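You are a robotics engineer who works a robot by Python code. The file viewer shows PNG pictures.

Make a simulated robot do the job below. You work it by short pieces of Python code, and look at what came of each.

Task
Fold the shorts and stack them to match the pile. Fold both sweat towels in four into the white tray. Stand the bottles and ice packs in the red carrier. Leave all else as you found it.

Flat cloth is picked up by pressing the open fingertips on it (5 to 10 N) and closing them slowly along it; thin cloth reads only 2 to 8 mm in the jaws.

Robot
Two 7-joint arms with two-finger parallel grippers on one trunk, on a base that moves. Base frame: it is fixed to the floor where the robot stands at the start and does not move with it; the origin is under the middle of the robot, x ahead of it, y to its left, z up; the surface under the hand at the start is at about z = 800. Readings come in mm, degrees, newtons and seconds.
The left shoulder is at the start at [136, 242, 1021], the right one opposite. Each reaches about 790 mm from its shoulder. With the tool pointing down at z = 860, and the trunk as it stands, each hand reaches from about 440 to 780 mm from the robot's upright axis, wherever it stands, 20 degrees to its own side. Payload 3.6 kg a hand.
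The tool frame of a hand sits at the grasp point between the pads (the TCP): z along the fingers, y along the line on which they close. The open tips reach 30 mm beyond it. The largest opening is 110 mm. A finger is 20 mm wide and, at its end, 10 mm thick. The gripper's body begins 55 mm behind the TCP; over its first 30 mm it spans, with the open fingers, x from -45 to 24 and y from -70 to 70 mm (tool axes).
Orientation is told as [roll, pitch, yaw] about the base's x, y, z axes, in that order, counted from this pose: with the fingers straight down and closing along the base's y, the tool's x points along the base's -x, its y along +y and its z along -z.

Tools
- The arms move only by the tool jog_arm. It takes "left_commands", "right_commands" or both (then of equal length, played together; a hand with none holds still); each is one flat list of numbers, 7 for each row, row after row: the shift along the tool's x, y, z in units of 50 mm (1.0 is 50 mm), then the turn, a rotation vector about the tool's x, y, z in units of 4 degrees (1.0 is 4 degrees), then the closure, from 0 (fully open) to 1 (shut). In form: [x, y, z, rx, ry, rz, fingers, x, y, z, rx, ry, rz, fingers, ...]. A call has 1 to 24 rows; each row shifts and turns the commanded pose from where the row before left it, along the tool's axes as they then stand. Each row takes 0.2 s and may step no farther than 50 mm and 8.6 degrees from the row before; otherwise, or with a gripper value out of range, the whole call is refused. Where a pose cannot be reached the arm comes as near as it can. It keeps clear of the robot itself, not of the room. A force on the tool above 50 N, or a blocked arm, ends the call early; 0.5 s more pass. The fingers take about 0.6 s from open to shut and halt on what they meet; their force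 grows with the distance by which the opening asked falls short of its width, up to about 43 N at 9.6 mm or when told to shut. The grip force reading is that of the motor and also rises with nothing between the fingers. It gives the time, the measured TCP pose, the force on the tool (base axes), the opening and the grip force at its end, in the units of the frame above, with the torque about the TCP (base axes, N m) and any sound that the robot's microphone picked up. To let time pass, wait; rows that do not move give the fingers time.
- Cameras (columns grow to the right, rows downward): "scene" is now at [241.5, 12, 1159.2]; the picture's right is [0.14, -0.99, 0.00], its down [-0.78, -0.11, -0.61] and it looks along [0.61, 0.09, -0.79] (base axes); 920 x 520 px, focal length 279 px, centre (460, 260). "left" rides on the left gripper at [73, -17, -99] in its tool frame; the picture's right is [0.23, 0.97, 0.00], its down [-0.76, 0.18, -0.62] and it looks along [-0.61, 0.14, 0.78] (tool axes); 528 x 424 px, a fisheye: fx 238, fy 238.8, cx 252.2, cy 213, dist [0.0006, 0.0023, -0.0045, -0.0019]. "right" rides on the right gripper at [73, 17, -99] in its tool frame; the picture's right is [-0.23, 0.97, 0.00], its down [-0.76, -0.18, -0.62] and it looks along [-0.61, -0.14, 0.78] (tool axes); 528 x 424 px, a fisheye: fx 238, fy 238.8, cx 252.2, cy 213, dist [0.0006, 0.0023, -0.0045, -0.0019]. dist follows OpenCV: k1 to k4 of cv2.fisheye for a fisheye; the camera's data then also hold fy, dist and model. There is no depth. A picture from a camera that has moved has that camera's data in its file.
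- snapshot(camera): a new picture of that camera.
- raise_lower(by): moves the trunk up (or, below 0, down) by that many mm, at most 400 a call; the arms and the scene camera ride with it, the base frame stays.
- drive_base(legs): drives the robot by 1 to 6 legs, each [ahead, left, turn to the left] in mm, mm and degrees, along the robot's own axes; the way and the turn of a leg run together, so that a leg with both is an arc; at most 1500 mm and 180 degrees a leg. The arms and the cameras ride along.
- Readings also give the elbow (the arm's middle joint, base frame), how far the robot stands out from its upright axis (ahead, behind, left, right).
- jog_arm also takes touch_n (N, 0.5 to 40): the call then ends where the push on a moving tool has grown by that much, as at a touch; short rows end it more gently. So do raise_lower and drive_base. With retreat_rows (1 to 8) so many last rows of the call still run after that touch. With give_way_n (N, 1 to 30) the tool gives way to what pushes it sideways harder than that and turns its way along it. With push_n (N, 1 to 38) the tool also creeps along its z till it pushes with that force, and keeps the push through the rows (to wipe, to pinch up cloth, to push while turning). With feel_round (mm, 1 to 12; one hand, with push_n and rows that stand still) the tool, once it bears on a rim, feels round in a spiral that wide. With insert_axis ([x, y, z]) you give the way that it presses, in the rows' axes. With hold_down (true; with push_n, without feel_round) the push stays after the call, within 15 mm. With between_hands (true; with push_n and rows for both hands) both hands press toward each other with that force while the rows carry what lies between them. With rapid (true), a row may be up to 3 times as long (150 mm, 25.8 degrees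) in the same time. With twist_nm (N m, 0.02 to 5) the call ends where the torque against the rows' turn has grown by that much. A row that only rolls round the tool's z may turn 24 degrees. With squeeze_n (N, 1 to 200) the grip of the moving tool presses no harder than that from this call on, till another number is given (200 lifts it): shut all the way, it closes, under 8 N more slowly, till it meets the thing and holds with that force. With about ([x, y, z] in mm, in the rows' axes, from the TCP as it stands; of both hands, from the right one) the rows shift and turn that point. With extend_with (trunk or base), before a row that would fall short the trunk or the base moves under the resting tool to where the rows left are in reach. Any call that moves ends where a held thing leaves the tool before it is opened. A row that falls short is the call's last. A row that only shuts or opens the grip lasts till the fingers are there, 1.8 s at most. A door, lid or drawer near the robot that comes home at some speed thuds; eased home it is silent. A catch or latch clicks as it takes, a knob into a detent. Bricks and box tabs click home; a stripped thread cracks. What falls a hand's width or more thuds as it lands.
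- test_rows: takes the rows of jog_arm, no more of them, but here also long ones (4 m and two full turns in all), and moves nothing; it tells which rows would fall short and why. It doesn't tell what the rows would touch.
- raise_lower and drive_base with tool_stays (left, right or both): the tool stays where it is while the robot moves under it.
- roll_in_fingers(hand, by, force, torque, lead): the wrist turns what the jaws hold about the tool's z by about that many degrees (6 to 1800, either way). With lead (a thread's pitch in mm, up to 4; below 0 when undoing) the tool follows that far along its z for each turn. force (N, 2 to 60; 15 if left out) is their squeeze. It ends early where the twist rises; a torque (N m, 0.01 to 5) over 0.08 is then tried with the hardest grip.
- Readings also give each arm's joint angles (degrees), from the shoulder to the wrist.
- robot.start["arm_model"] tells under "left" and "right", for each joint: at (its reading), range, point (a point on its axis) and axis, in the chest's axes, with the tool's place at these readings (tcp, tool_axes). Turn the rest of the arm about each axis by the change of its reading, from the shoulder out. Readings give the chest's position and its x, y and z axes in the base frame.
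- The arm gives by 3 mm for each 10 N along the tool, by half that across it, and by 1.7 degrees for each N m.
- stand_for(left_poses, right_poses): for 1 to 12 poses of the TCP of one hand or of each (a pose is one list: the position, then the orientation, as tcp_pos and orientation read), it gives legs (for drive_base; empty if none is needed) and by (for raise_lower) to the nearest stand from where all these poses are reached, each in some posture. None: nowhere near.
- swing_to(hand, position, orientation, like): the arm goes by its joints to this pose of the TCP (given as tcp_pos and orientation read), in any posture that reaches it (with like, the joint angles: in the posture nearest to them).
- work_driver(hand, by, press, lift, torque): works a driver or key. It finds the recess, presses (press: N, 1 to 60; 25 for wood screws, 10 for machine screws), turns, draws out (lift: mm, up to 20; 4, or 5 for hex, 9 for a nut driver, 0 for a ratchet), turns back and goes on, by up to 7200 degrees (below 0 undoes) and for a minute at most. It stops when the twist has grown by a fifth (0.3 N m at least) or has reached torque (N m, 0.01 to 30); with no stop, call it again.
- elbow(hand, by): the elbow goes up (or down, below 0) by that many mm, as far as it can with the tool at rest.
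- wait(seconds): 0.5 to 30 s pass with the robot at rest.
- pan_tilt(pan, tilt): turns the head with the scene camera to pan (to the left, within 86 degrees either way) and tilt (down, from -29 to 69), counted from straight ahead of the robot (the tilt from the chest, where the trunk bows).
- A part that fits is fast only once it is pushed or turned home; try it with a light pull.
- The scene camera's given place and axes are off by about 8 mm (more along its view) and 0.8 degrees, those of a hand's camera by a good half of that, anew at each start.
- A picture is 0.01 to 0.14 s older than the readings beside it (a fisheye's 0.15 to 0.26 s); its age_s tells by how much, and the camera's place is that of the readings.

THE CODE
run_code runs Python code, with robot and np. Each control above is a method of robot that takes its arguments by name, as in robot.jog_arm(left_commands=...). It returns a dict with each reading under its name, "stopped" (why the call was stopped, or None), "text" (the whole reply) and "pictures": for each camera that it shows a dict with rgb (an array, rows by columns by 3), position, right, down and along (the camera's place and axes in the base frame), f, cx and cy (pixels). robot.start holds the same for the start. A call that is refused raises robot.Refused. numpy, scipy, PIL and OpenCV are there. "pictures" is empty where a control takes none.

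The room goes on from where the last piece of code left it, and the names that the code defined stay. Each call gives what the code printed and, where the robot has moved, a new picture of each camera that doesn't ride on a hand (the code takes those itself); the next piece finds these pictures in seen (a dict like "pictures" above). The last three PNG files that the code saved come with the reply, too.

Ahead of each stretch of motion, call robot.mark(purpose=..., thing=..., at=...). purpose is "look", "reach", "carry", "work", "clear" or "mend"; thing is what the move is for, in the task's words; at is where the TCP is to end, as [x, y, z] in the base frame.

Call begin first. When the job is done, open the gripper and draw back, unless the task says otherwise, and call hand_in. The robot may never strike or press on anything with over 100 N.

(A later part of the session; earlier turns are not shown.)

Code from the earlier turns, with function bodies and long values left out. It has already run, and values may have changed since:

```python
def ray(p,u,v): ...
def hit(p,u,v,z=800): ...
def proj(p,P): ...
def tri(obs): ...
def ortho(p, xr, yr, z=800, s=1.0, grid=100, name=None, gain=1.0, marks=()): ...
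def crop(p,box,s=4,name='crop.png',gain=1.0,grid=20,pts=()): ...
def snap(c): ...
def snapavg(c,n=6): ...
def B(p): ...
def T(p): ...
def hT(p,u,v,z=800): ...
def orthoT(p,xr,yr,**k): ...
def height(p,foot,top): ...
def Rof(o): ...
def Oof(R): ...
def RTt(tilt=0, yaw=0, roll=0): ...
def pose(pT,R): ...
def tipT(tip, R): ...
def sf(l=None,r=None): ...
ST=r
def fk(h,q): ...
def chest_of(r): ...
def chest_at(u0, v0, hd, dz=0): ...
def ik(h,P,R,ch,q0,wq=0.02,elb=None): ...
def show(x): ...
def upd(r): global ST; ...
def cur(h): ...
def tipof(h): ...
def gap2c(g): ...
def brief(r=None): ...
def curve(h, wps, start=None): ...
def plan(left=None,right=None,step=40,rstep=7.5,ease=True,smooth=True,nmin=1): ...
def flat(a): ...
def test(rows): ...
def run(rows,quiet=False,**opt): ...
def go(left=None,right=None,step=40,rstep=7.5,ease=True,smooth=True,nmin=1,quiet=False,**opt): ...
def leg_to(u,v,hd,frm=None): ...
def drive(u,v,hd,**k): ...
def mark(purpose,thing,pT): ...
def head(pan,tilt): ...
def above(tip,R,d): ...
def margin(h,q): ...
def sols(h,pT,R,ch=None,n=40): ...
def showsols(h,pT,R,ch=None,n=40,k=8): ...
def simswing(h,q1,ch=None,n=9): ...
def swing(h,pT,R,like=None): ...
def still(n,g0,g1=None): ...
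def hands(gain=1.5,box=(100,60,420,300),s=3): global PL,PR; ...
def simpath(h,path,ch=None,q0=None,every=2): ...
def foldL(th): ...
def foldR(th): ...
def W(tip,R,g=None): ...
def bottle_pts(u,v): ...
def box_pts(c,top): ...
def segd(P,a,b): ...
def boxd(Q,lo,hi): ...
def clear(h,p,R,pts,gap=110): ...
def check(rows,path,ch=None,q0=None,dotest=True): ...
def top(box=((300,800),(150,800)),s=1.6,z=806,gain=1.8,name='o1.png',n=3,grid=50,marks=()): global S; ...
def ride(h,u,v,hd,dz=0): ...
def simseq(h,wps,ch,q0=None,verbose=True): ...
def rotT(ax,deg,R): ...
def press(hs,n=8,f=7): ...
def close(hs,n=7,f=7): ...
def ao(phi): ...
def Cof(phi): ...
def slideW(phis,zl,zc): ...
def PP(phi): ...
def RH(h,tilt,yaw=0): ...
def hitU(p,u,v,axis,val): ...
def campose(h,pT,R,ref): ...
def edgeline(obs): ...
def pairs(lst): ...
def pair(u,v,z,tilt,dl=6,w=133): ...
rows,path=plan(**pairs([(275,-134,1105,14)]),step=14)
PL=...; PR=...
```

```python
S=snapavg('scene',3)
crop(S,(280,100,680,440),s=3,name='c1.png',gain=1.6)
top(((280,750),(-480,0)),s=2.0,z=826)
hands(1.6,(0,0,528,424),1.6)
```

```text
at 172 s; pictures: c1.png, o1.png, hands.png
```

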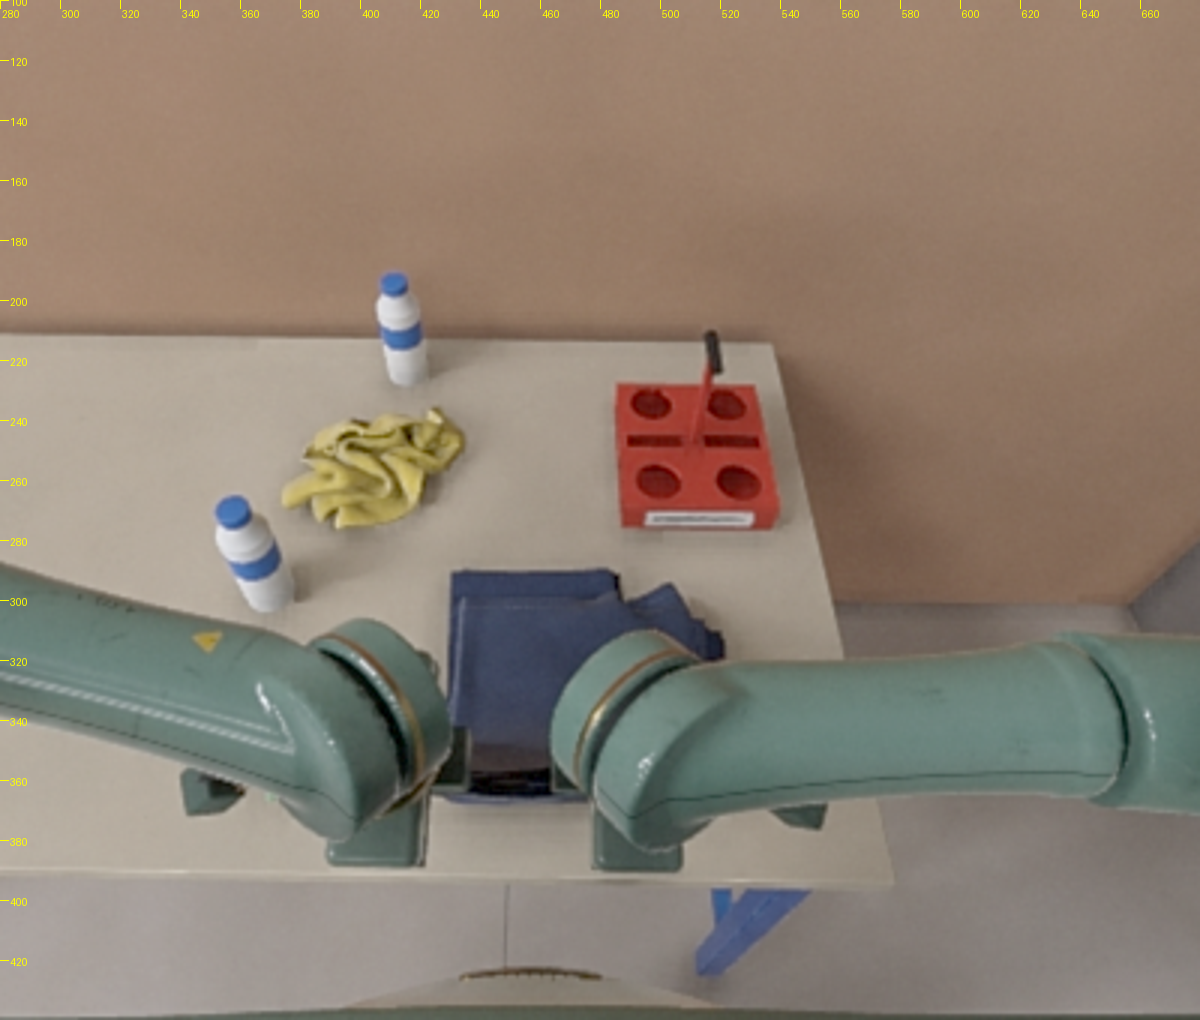

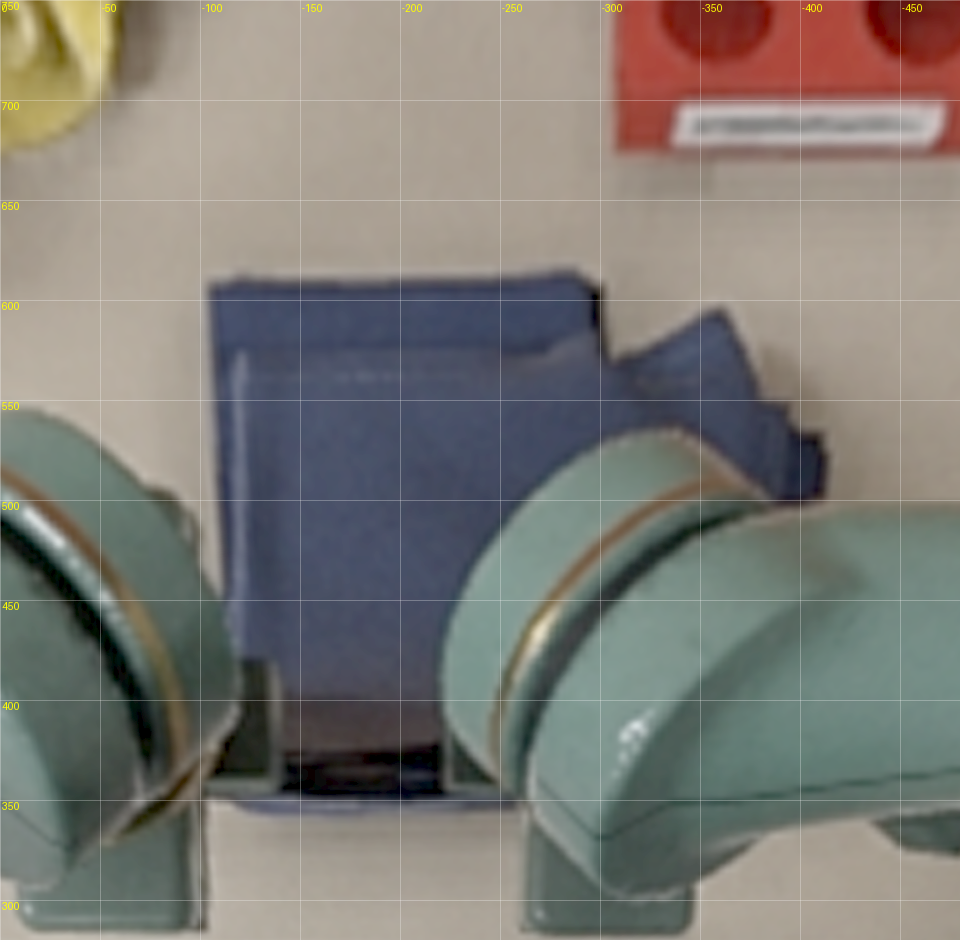

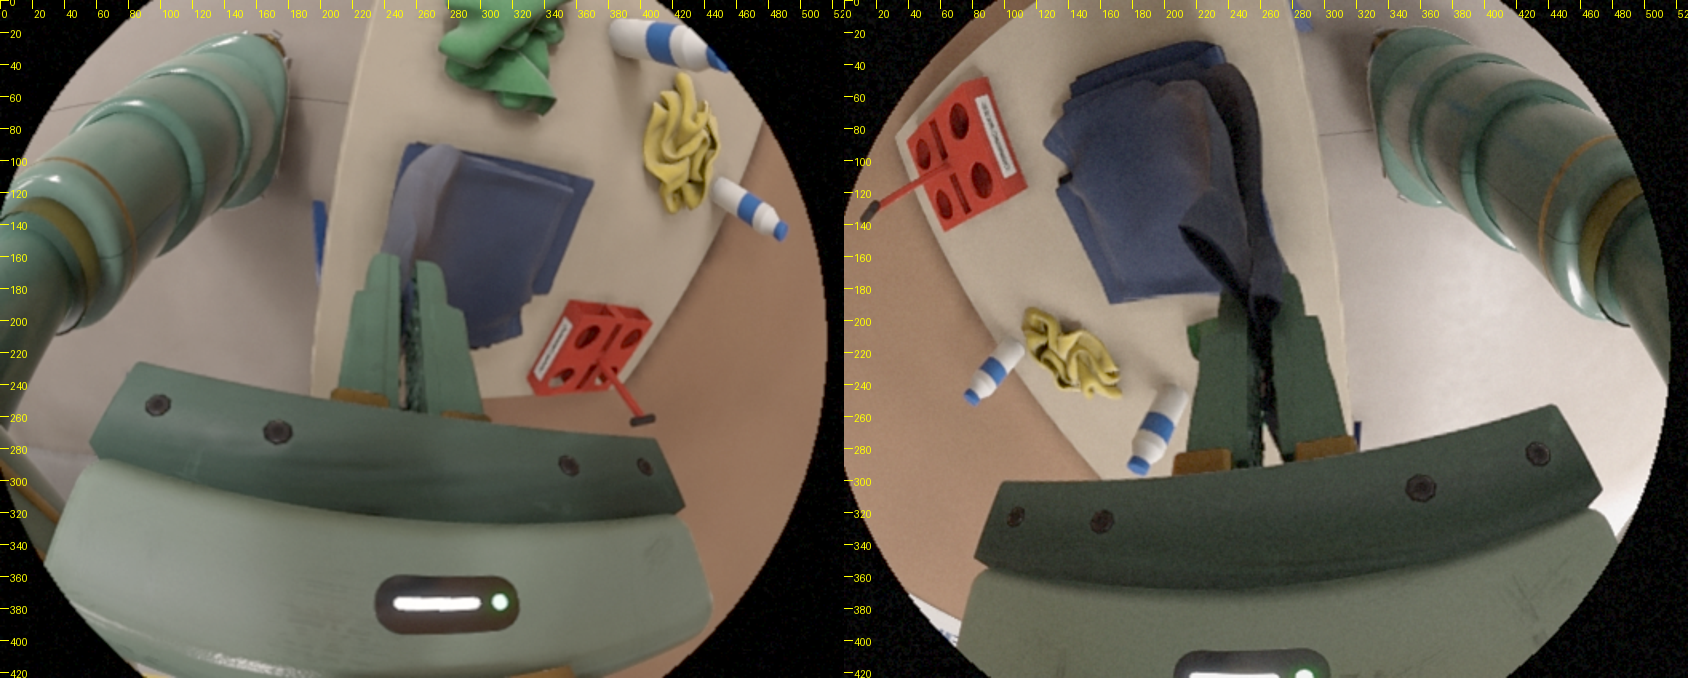

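```python
rows,path=plan(**pairs([(250,-133,1110,14)]),step=12)
if check(rows,path):
    mark('work','shorts',[243,-133,1139])
    run(rows)
    top(((280,750),(-480,0)),s=2.0,z=826)
    hands(1.6,(100,0,420,260),2.5)
```

```text
left n 4 clear (401, 'b1/fing', 0) ik err 0.0 margin 16 q [  58.   27. -106.  128.   69. -108.   50.] elb [ 253.  148. 1368.]
  right n 4 clear (474, 'b1/body', 0) ik err 0.0 margin 21 q [  42.   24.  -93.  123.   68. -121.   49.] elb [ 216. -554. 1305.]
  every row is in reach
t=173.8 stop=None base=[  -6.7 -218.7] hd=0.6 chest z=1527.4
 left: tcp[ 242.6 -132.6 1138.2] tip[ 249.9 -132.7 1109.1] o[ 14.2  -0.1 -90.9] F[ 0.4 -1.9 -0.9] gap 4.7 gf 42.6 q[  58   27 -106  128   69 -108   50] el[ 253.  149. 1367.]
 right: tcp[ 238.1 -265.7 1124.9] tip[ 245.2 -265.9 1095.8] o[-13.8   0.2  89.1] F[-0.2  1.5 -0.7] gap 5.6 gf 36.0 q[  42   24  -93  123   68 -121   49] el[ 216. -553. 1305.]
 left joints allow a turn about the tool's z of: [240.0, -180.0] | right joints allow a turn about the tool's z of: [170.0, -250.0]
at 174 s; pictures: scene, o1.png, hands.png
```

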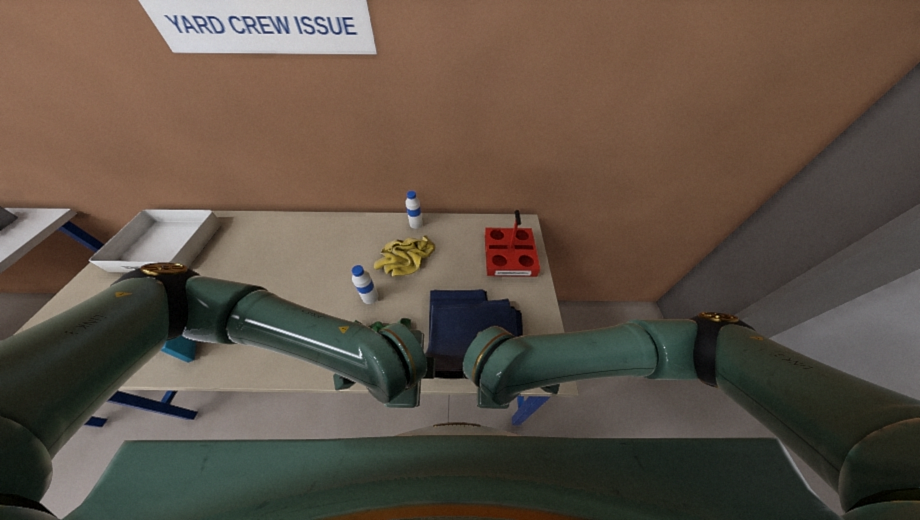

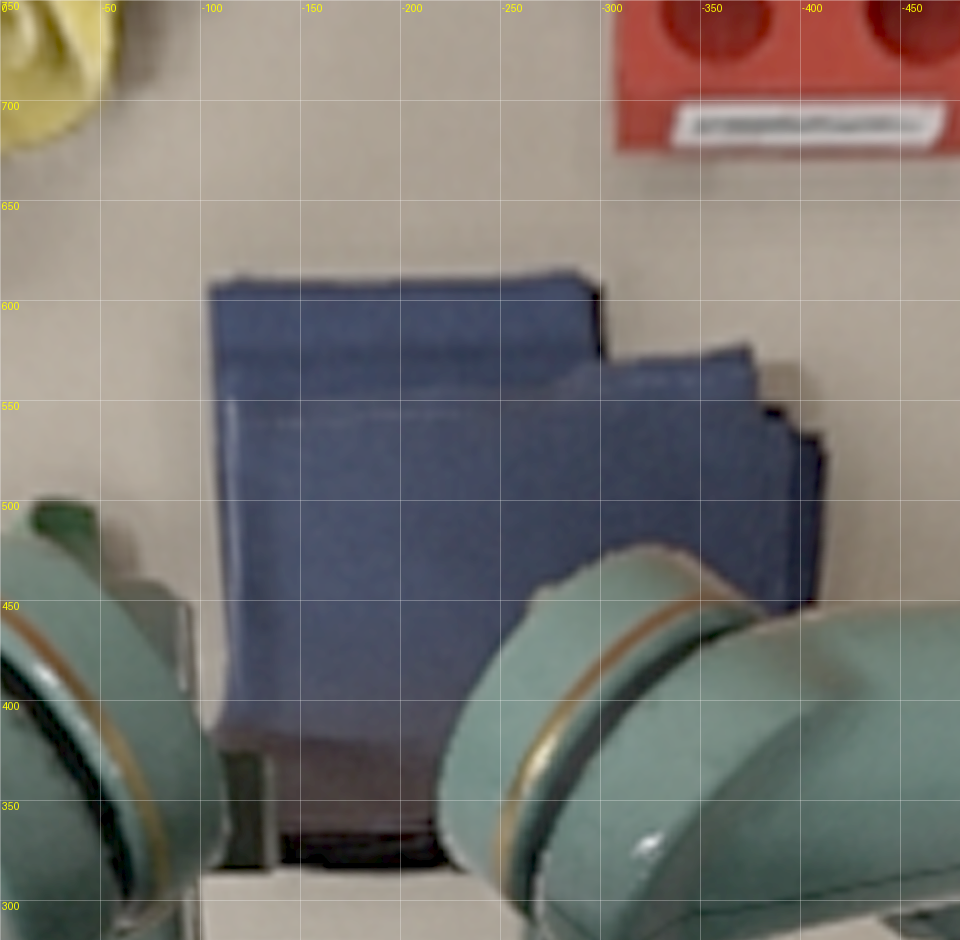

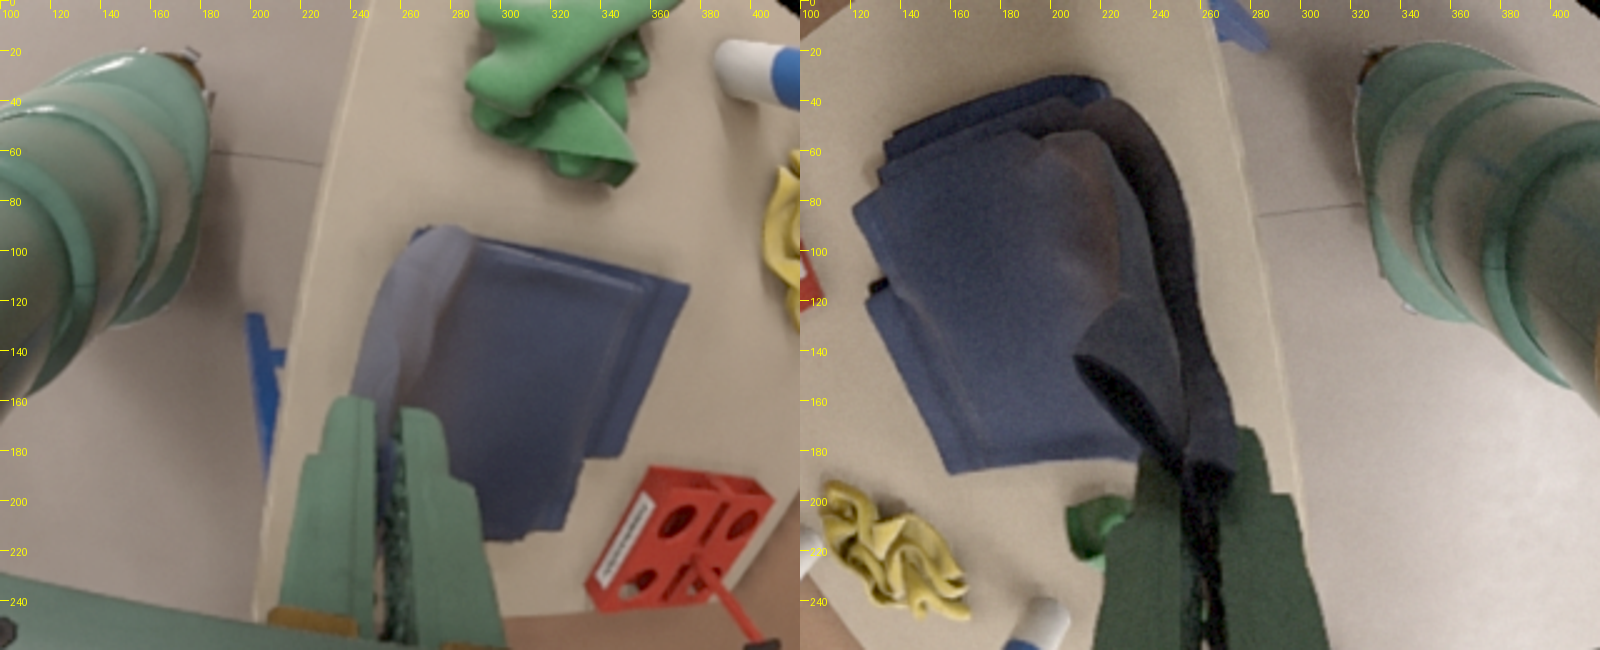

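```python
rows,path=plan(**pairs([(338,-133,1078,8),(410,-133,1025,-3),(465,-133,975,-12)]),step=28)
check(rows,path)
```

```text
  left n 11 clear (196, 'b1/cam', 10) ik err 9.9 margin 9 q [ 55. -10. -85.  11.  98. -78. -46.] elb [ 262.  -54. 1356.]
  right n 11 clear (237, 'carrier/body', 10) ik err 13.8 margin 9 q [ 52. -12. -73.  11.  85. -76. -43.] elb [ 259. -363. 1350.]
  left hand would fall short: row 11 (row 11: the arm is stretched; short by 15.0 mm and 2.0 degrees; the last pose is in reach with the trunk moved by -150.0 mm; with extend_with the robot looks for a place from which the rows are in reach)
right hand would fall short: row 10, 11 (row 10: the arm is stretched; short by 6.0 mm and 1.0 degrees; the last pose is in reach with the trunk moved by -150.0 mm; with extend_with the robot looks for a place from which the rows are in reach)
at 174 s; pictures: scene
```

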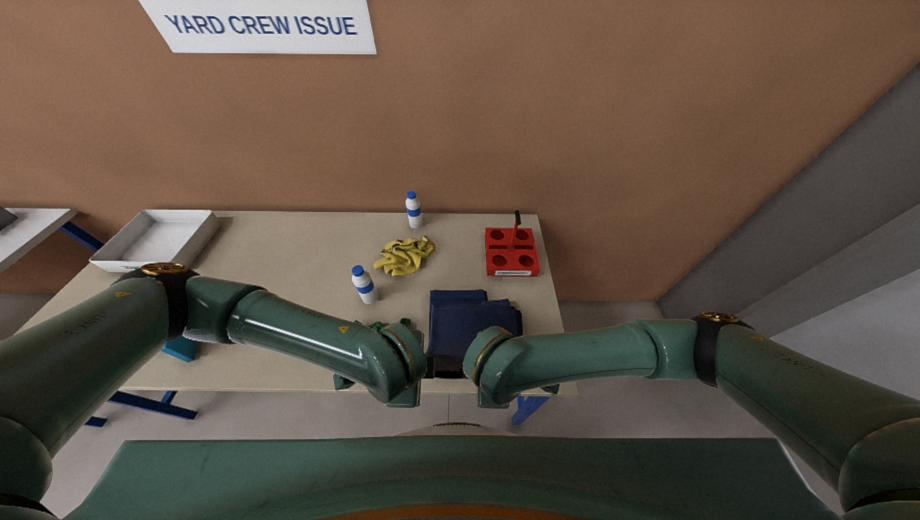

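```python
rows,path=plan(**pairs([(338,-133,1078,8),(425,-133,1018,-5)]),step=28)
if check(rows,path):
    q={h:simpath(h,path,every=50) for h in path}
    ch=chest_at(130,-218.7,0.6,1260-1136.6)
    for h,i in (('left',0),('right',1)):
        wps=[pair(*x)[i] for x in [(425,-133,1018,-5),(425,-133,1018,-5),(490,-133,955,-18),(550,-133,895,-33),(590,-133,853,-45),(650,-133,845,-45)]]
        simseq(h,wps,ch,q[h])
```

```text
left n 9 clear (253, 'b1/cam', 8) ik err 0.0 margin 19 q [ 57.  12. -92.  62.  92. -84. -13.] elb [ 272.   66. 1356.]
  right n 9 clear (304, 'carrier/body', 8) ik err 0.0 margin 23 q [ 48.   8. -78.  58.  82. -91. -11.] elb [ 256. -467. 1324.]
  every row is in reach
   left 0 [ 255. -133. 1135.] [  59.   28. -105.  125.   70. -105.   46.] e 0.0 elb [ 253.  150. 1370.]
   left 8 [ 428. -133. 1048.] [ 57.  12. -92.  62.  92. -84. -13.] e 0.0 elb [ 272.   66. 1356.]
   right 0 [ 251. -266. 1122.] [  43.   24.  -91.  121.   69. -118.   46.] e 0.0 elb [ 220. -554. 1308.]
   right 8 [ 423. -266. 1034.] [ 48.   8. -78.  58.  82. -91. -11.] e 0.0 elb [ 256. -467. 1324.]
  left 0 [ 428. -133. 1048.] [  99.   30. -101.  128.  124.  -96.   35.] err 0.1 m 16 (253, 'b1/cam') elb [ 451.  152. 1283.] wr [ 444. -133. 1237.]
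  left 1 [ 499. -133.  984.] [  88.   25. -101.  100.  131. -100.   13.] err 0.0 m 20 (167, 'b1/cam') elb [ 460.  131. 1227.] wr [ 558. -134. 1164.]
  left 2 [ 566. -133.  920.] [  78.   10. -101.   57.  147. -116.   -7.] err 0.0 m 17 (126, 'b1/cam') elb [ 469.   50. 1175.] wr [ 670. -135. 1079.]
  left 3 [ 611. -133.  874.] [  71.   -9.  -99.   11.  152. -129.  -24.] err 21.2 m 9 (125, 'b1/cam') elb [ 449.  -55. 1141.] wr [ 708. -124. 1032.]
  left 4 [ 671. -133.  866.] [  73.   -8.  -99.   11.  143. -117.  -32.] err 47.0 m 9 (129, 'b1/cam') elb [ 454.  -49. 1150.] wr [ 718. -112. 1050.]
  right 0 [ 423. -266. 1034.] [  90.   22.  -95.  124.  122. -103.   45.] err 0.1 m 20 (286, 'carrier/fing') elb [ 474. -553. 1245.] wr [ 439. -266. 1223.]
  right 1 [ 494. -266.  970.] [  80.   20.  -94.   97.  128. -105.   21.] err 0.0 m 24 (195, 'carrier/body') elb [ 469. -542. 1189.] wr [ 553. -267. 1150.]
  right 2 [ 561. -266.  906.] [  72.    6.  -92.   53.  141. -118.   -1.] err 0.0 m 23 (83, 'carrier/body') elb [ 467. -462. 1148.] wr [ 665. -268. 1065.]
  right 3 [ 606. -266.  860.] [  69.  -11.  -92.   11.  144. -124.  -22.] err 24.3 m 9 (19, 'carrier/body') elb [ 446. -371. 1136.] wr [ 698. -285. 1022.]
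  right 4 [ 666. -266.  852.] [  71.  -10.  -95.   11.  139. -112.  -30.] err 49.4 m 9 (19, 'carrier/body') elb [ 452. -379. 1144.] wr [ 710. -300. 1038.]
at 174 s; pictures: scene
```

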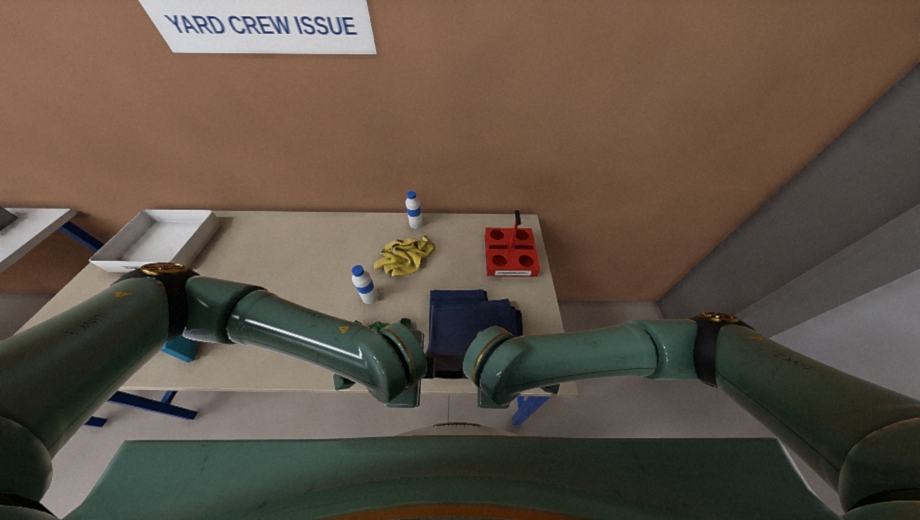

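```python
ch=chest_at(145,-218.7,0.6,1200-1136.6)
for h,i in (('left',0),('right',1)):
    wps=[pair(*x)[i] for x in [(432,-133,1010,-7),(432,-133,1010,-7),(490,-133,955,-18),(550,-133,895,-30),(590,-133,853,-38),(640,-133,845,-30)]]
    simseq(h,wps,ch,q[h])
```

```text
left 0 [ 436. -133. 1040.] [112.  30. -98. 133. 136. -96.  38.] err 0.1 m 11 (242, 'b1/cam') elb [ 484.  152. 1268.] wr [ 459. -134. 1228.]
  left 1 [ 499. -133.  984.] [ 101.   28. -100.  112.  139. -100.   21.] err 0.0 m 14 (167, 'b1/cam') elb [ 496.  145. 1211.] wr [ 558. -134. 1164.]
  left 2 [ 565. -133.  921.] [  91.   20. -102.   83.  148. -110.    5.] err 0.0 m 16 (126, 'b1/cam') elb [ 510.  101. 1160.] wr [ 660. -135. 1085.]
  left 3 [ 608. -133.  877.] [  84.    8. -103.   52.  157. -123.   -6.] err 0.0 m 7 (123, 'b1/fore') elb [ 513.   36. 1123.] wr [ 725. -135. 1026.]
  left 4 [ 655. -133.  871.] [  84.    2. -102.   39.  149. -120.  -15.] err 0.0 m 8 (125, 'b1/fore') elb [ 513.    7. 1122.] wr [ 750. -135. 1035.]
  right 0 [ 431. -266. 1026.] [ 104.   22.  -93.  129.  133. -100.   49.] err 0.1 m 15 (275, 'carrier/fing') elb [ 514. -549. 1234.] wr [ 454. -267. 1214.]
  right 1 [ 494. -266.  970.] [  93.   22.  -94.  109.  135. -104.   30.] err 0.0 m 18 (195, 'carrier/body') elb [ 514. -553. 1174.] wr [ 553. -267. 1150.]
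  right 2 [ 560. -266.  907.] [  84.   15.  -95.   80.  144. -113.   12.] err 0.0 m 20 (89, 'carrier/body') elb [ 515. -515. 1127.] wr [ 655. -268. 1071.]
  right 3 [ 603. -266.  863.] [  79.    3.  -95.   47.  152. -124.   -0.] err 0.0 m 12 (25, 'carrier/body') elb [ 511. -449. 1099.] wr [ 720. -269. 1012.]
  right 4 [ 650. -266.  857.] [  80.   -3.  -94.   32.  143. -121.  -11.] err 0.0 m 14 (26, 'carrier/body') elb [ 509. -414. 1104.] wr [ 745. -268. 1021.]
at 174 s; pictures: none, as the robot has not moved
```

```python
rows,path=plan(**pairs([(338,-133,1078,8),(434,-133,1008,-7)]),step=28)
if check(rows,path):
    mark('work','shorts',[438,-133,1038])
    run(rows)
    r=upd(robot.raise_lower(by=1200-ST['chest position'][2],tool_stays='both'));brief()
    if not r['stopped']:
        drive(142,-218.7,0.6,tool_stays='both')
    hands(1.6,(100,0,420,260),2.5)
```

```text
left n 9 clear (239, 'b1/cam', 8) ik err 0.0 margin 19 q [ 56.   8. -90.  53.  95. -85. -19.] elb [ 272.   46. 1353.]
  right n 9 clear (291, 'carrier/body', 8) ik err 0.0 margin 24 q [ 49.   4. -77.  48.  84. -89. -17.] elb [ 258. -445. 1326.]
  every row is in reach
t=176.4 stop=None base=[  -6.7 -218.7] hd=0.6 chest z=1527.4
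 left: tcp[ 438.3 -133.5 1038.4] tip[ 434.7 -133.6 1008.6] o[ -6.9  -0.2 -90.7] F[ 0.6 -2.8 -0.4] gap 4.7 gf 43.4 q[ 57   8 -91  53  96 -84 -19] el[ 274.   47. 1355.]
 right: tcp[ 432.9 -266.2 1024.6] tip[ 429.3 -265.9  994.8] o[ 6.8 -0.4 89. ] F[-0.5  2.9 -0.8] gap 5.6 gf 35.5 q[ 49   4 -77  49  84 -89 -17] el[ 259. -449. 1327.]
 left joints allow a turn about the tool's z of: [150.0, -190.0] | right joints allow a turn about the tool's z of: [190.0, -150.0]
t=181.8 stop=None base=[  -6.7 -218.7] hd=0.6 chest z=1200.9
 left: tcp[ 437.6 -132.7 1038.8] tip[ 434.  -132.5 1009. ] o[ -6.9   0.3 -90.7] F[ 0.3 -1.2 -0.8] gap 4.7 gf 42.7 q[ 102   25  -89  100  138 -115   22] el[ 354.  136. 1218.]
 right: tcp[ 432.7 -266.7 1025.3] tip[ 429.1 -266.6  995.5] o[ 6.8 -0.2 88.9] F[-0.3  0.8 -0.4] gap 5.6 gf 35.5 q[  91   21  -78  100  136 -126   34] el[ 365. -540. 1167.]
t=185.7 stop=None base=[ 142.6 -212.2] hd=0.5 chest z=1200.9
 left: tcp[ 440.9 -133.4 1038.2] tip[ 437.2 -133.1 1008.4] o[ -7.    0.4 -90.8] F[ 0.3 -0.5 -0.7] gap 4.7 gf 42.7 q[ 106   28  -92  131  136 -104   43] el[ 496.  152. 1240.]
 right: tcp[ 436.3 -268.  1024.9] tip[ 432.8 -267.8  995.1] o[ 6.7 -0.3 88.8] F[ 0.   0.3 -0.2] gap 5.6 gf 35.1 q[  93   24  -82  130  136 -116   58] el[ 514. -551. 1179.]
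at 186 s; pictures: scene, hands.png
```

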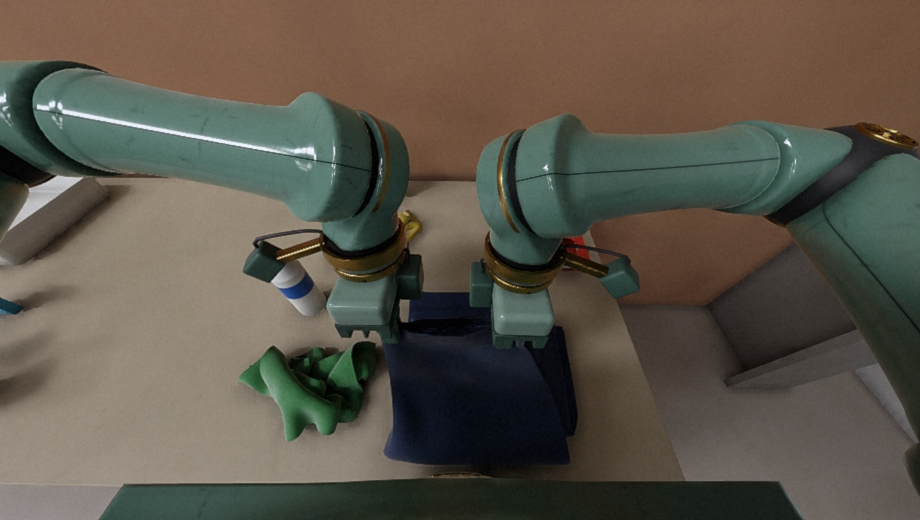

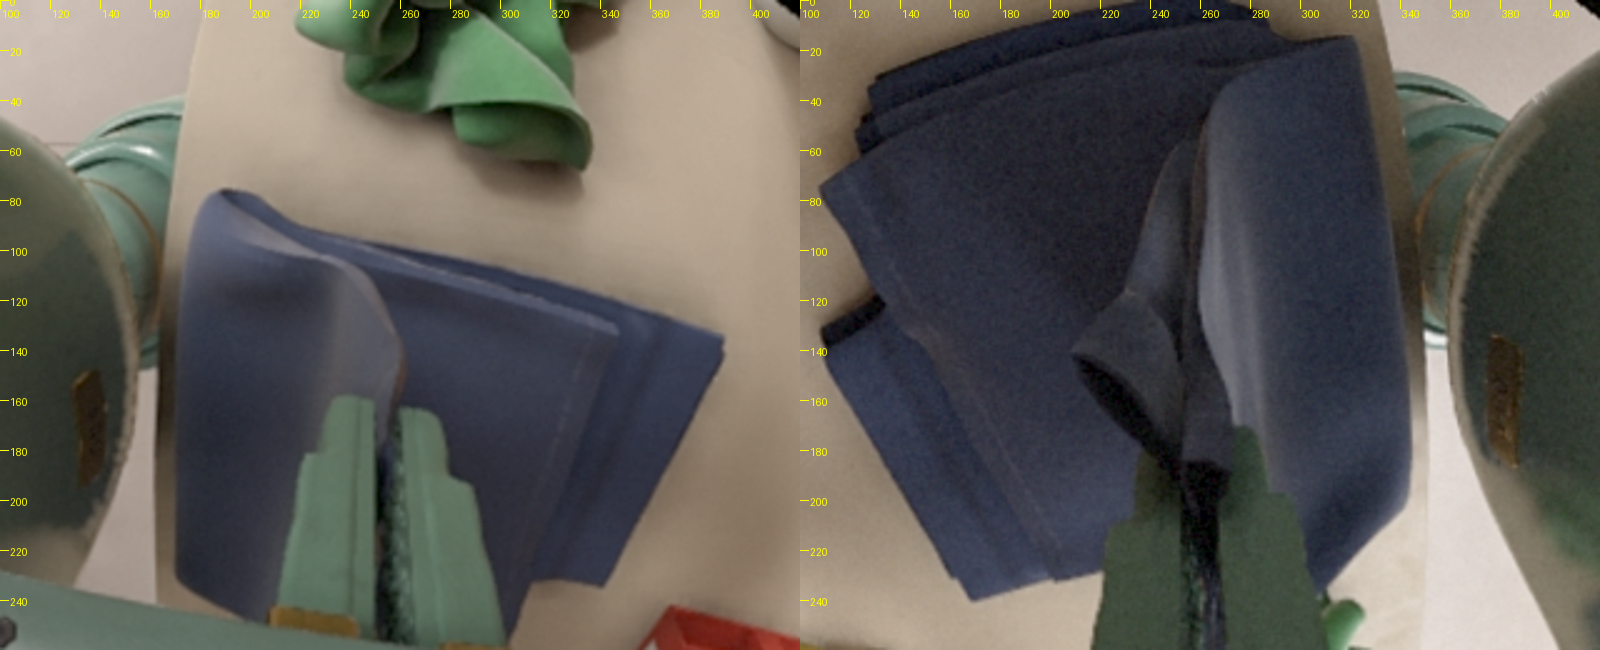

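```python
rows,path=plan(**pairs([(495,-133,957,-18),(545,-133,905,-30),(572,-133,868,-37)]),step=24)
if check(rows,path):
    mark('work','shorts',[590,-133,892])
    run(rows)
    top(((280,750),(-480,0)),s=2.0,z=835)
    hands(1.6,(100,0,420,260),2.5)
```

```text
left n 10 clear (112, 'b1/fore', 9) ik err 0.0 margin 11 q [  84.   12.  -96.   63.  153. -124.    3.] elb [ 512.   67. 1119.]
  right n 10 clear (44, 'carrier/body', 9) ik err 0.0 margin 16 q [  74.   10.  -82.   62.  146. -132.   14.] elb [ 505. -477. 1078.]
  every row is in reach
t=188.5 stop=None base=[ 142.5 -212.1] hd=0.5 chest z=1200.5
 left: tcp[ 590.2 -133.6  891.8] tip[ 572.2 -133.3  867.8] o[-36.9  -0.2 -91. ] F[ 0.2 -0.  -0.5] gap 4.7 gf 43.0 q[  84   12  -98   64  153 -122    2] el[ 513.   68. 1122.]
 right: tcp[ 584.5 -266.   878. ] tip[ 566.5 -265.7  854. ] o[37.   0.  89.1] F[-0.8  0.3  0.5] gap 5.6 gf 35.6 q[  75   10  -83   63  146 -131   13] el[ 506. -479. 1080.]
 left joints allow a turn about the tool's z of: [200.0, -180.0] | right joints allow a turn about the tool's z of: [180.0, -210.0]
at 189 s; pictures: scene, o1.png, hands.png
```

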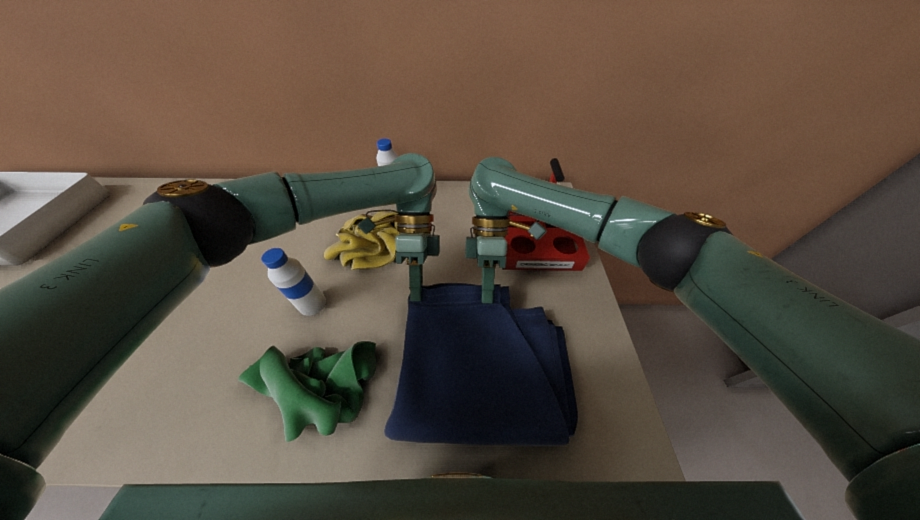

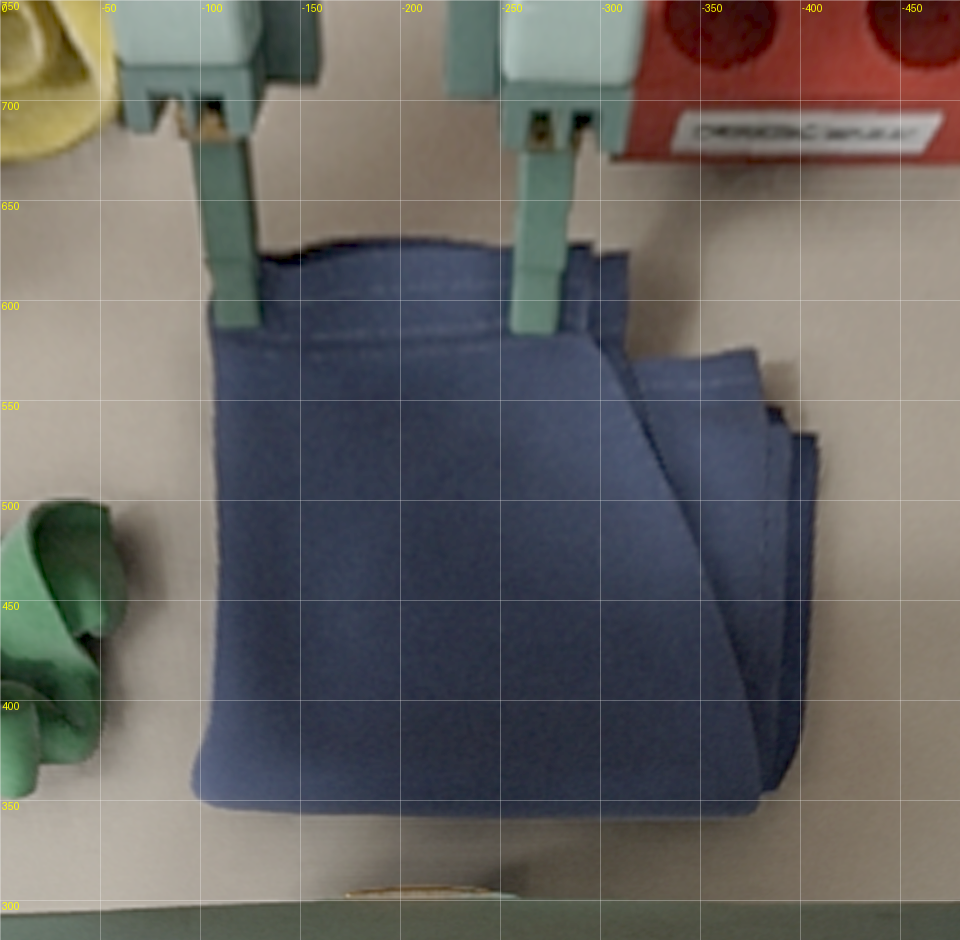

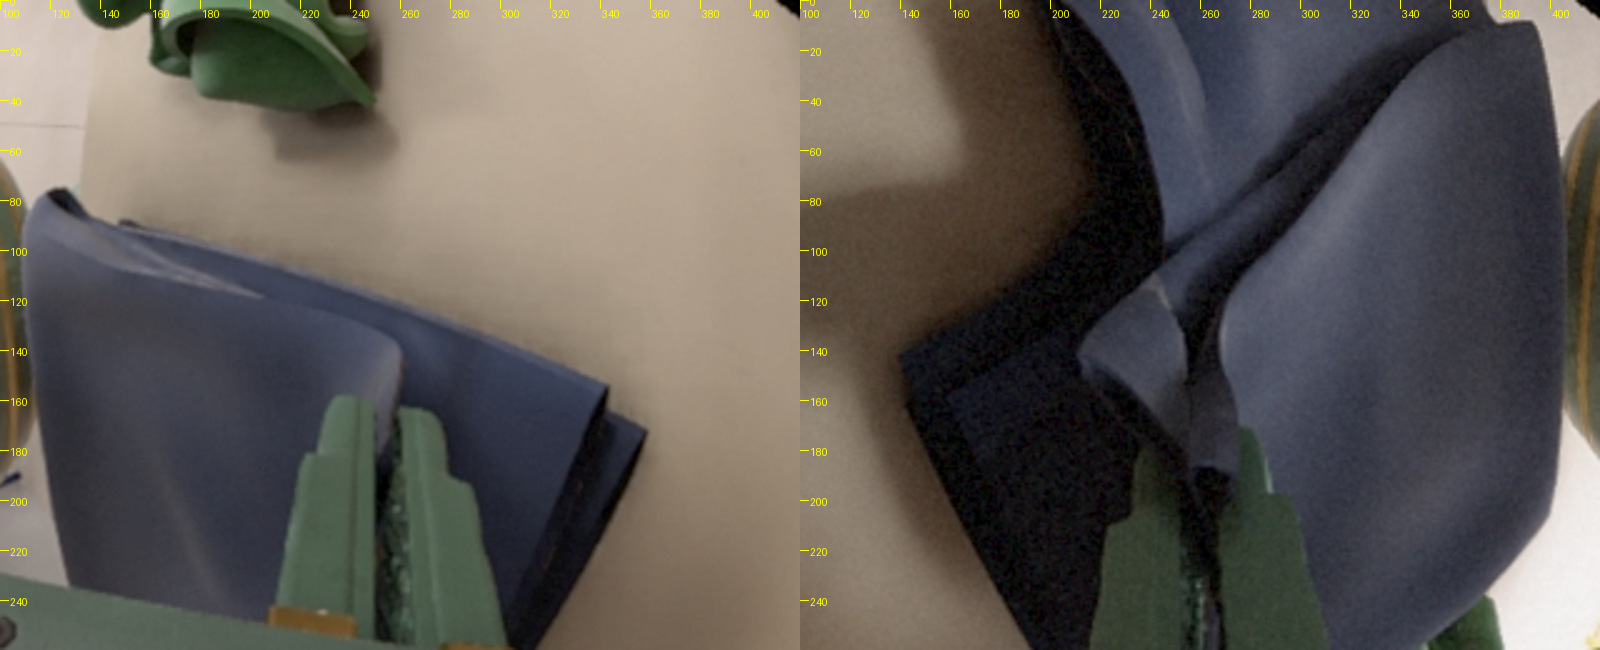

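```python
rows,path=plan(**pairs([(586,-134,842,-40)]),step=14)
if check(rows,path):
    mark('work','shorts',[605,-134,865])
    run(rows)
    def pg(x,gp):
        a,b=pair(*x);return (a[0],a[1],gap2c(gp)),(b[0],b[1],gap2c(gp))
    P=[pg((586,-134,845,-40),24),pg((610,-134,846,-38),26),pg((645,-134,856,-30),28),pg((650,-134,905,-15),30)]
    mark('clear','shorts',[658,-134,934])
    go(left=[P[0][0]],right=[P[0][1]],nmin=3,quiet=True)
    rows,path=plan(left=[p[0] for p in P[1:]],right=[p[1] for p in P[1:]],step=22)
    if check(rows,path): run(rows)
    top(((280,750),(-480,0)),s=2.0,z=830)
    hands(1.6,(100,0,420,260),2.5)
```

```text
left n 4 clear (111, 'b1/fore', 1) ik err 0.0 margin 8 q [  81.    5.  -98.   48.  156. -128.   -3.] elb [ 511.   31. 1104.]
  right n 4 clear (19, 'carrier/body', 3) ik err 0.0 margin 18 q [  73.    3.  -82.   46.  146. -134.    6.] elb [ 503. -443. 1071.]
  every row is in reach
t=189.7 stop=None base=[ 142.5 -212.2] hd=0.5 chest z=1200.7
 left: tcp[ 603.6 -134.4  866.9] tip[ 584.2 -134.1  844. ] o[-40.3  -0.1 -90.8] F[ 0.8 -1.1  3.7] gap 5.0 gf 43.3 q[  81    6  -98   48  156 -128   -3] el[ 511.   31. 1104.]
 right: tcp[ 599.6 -267.3  856.6] tip[ 580.1 -266.9  833.8] o[40.5 -0.1 89. ] F[-3.9 -1.6 18.4] gap 5.6 gf 36.1 q[  74    4  -83   46  148 -135    6] el[ 504. -443. 1074.]
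 left joints allow a turn about the tool's z of: [190.0, -180.0] | right joints allow a turn about the tool's z of: [180.0, -200.0]
  left n 7 clear (121, 'b1/fore', 0) ik err 0.0 margin 8 q [  91.   14.  -96.   68.  135. -110.   -3.] elb [ 515.   77. 1163.]
  right n 7 clear (20, 'carrier/body', 0) ik err 0.0 margin 18 q [  82.   12.  -82.   67.  127. -120.    7.] elb [ 514. -488. 1119.]
  every row is in reach
t=194.0 stop=None base=[ 142.5 -212.1] hd=0.5 chest z=1199.5
 left: tcp[ 659.7 -134.1  929.7] tip[ 651.9 -133.8  900.7] o[-15.1   0.2 -91.3] F[ 0.  -0.2 -0.3] gap 30.1 gf 0.1 q[  89   14  -92   68  133 -113    0] el[ 517.   78. 1151.]
 right: tcp[ 652.3 -267.4  907.4] tip[ 644.6 -267.3  878.4] o[14.8  0.1 88.9] F[ 0.  -0.2  0.5] gap 28.5 gf 0.1 q[  80   12  -81   68  125 -119    8] el[ 515. -490. 1108.]
 left joints allow a turn about the tool's z of: [200.0, -200.0] | right joints allow a turn about the tool's z of: [200.0, -200.0]
at 194 s; pictures: scene, o1.png, hands.png
```

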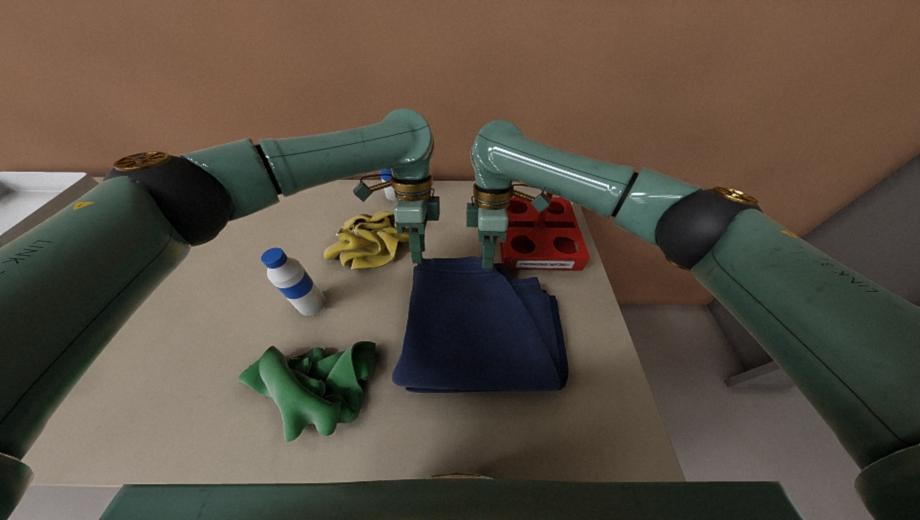

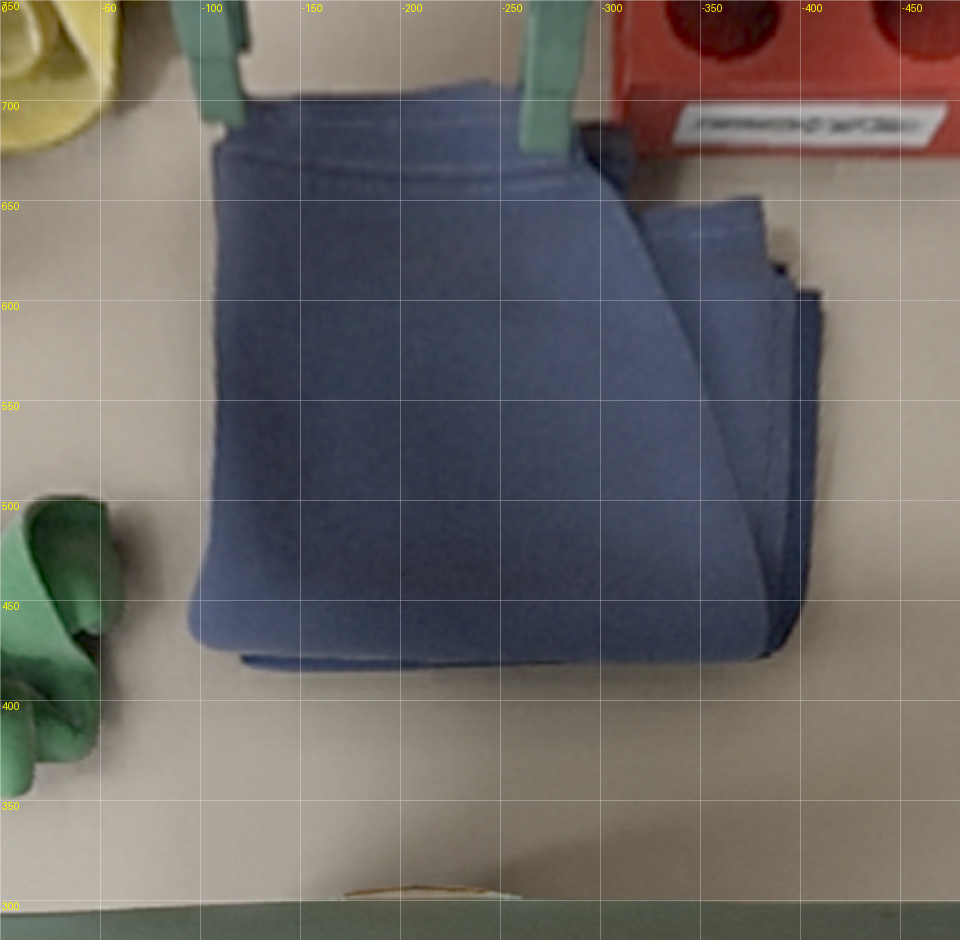

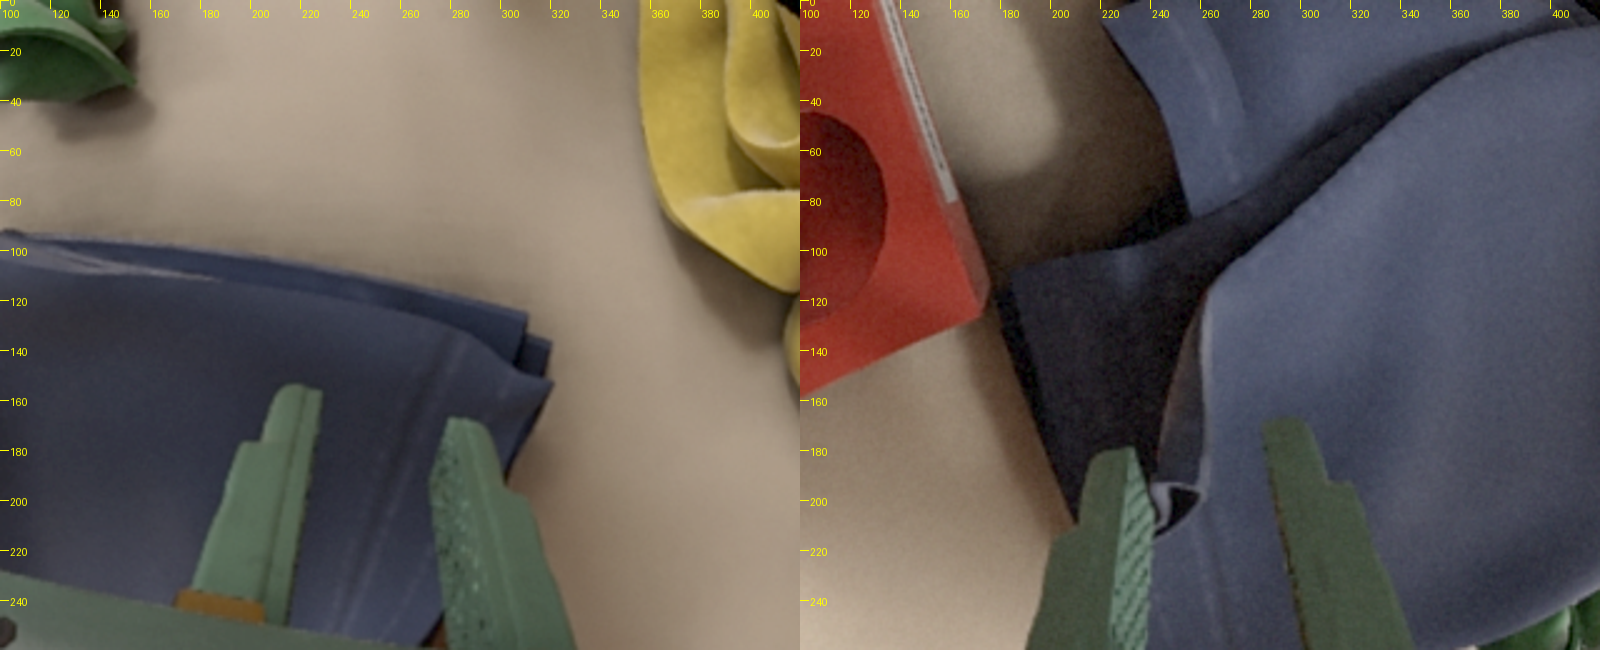

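```python
crop(S,(370,200,610,420),s=4,name='c1.png',gain=1.9)
crop(PR,(120,40,400,300),s=4,name='c2.png',gain=2.3)
crop(PL,(60,40,400,300),s=3,name='c3.png',gain=2.0)
```

```text
at 194 s; pictures: c1.png, c2.png, c3.png
```

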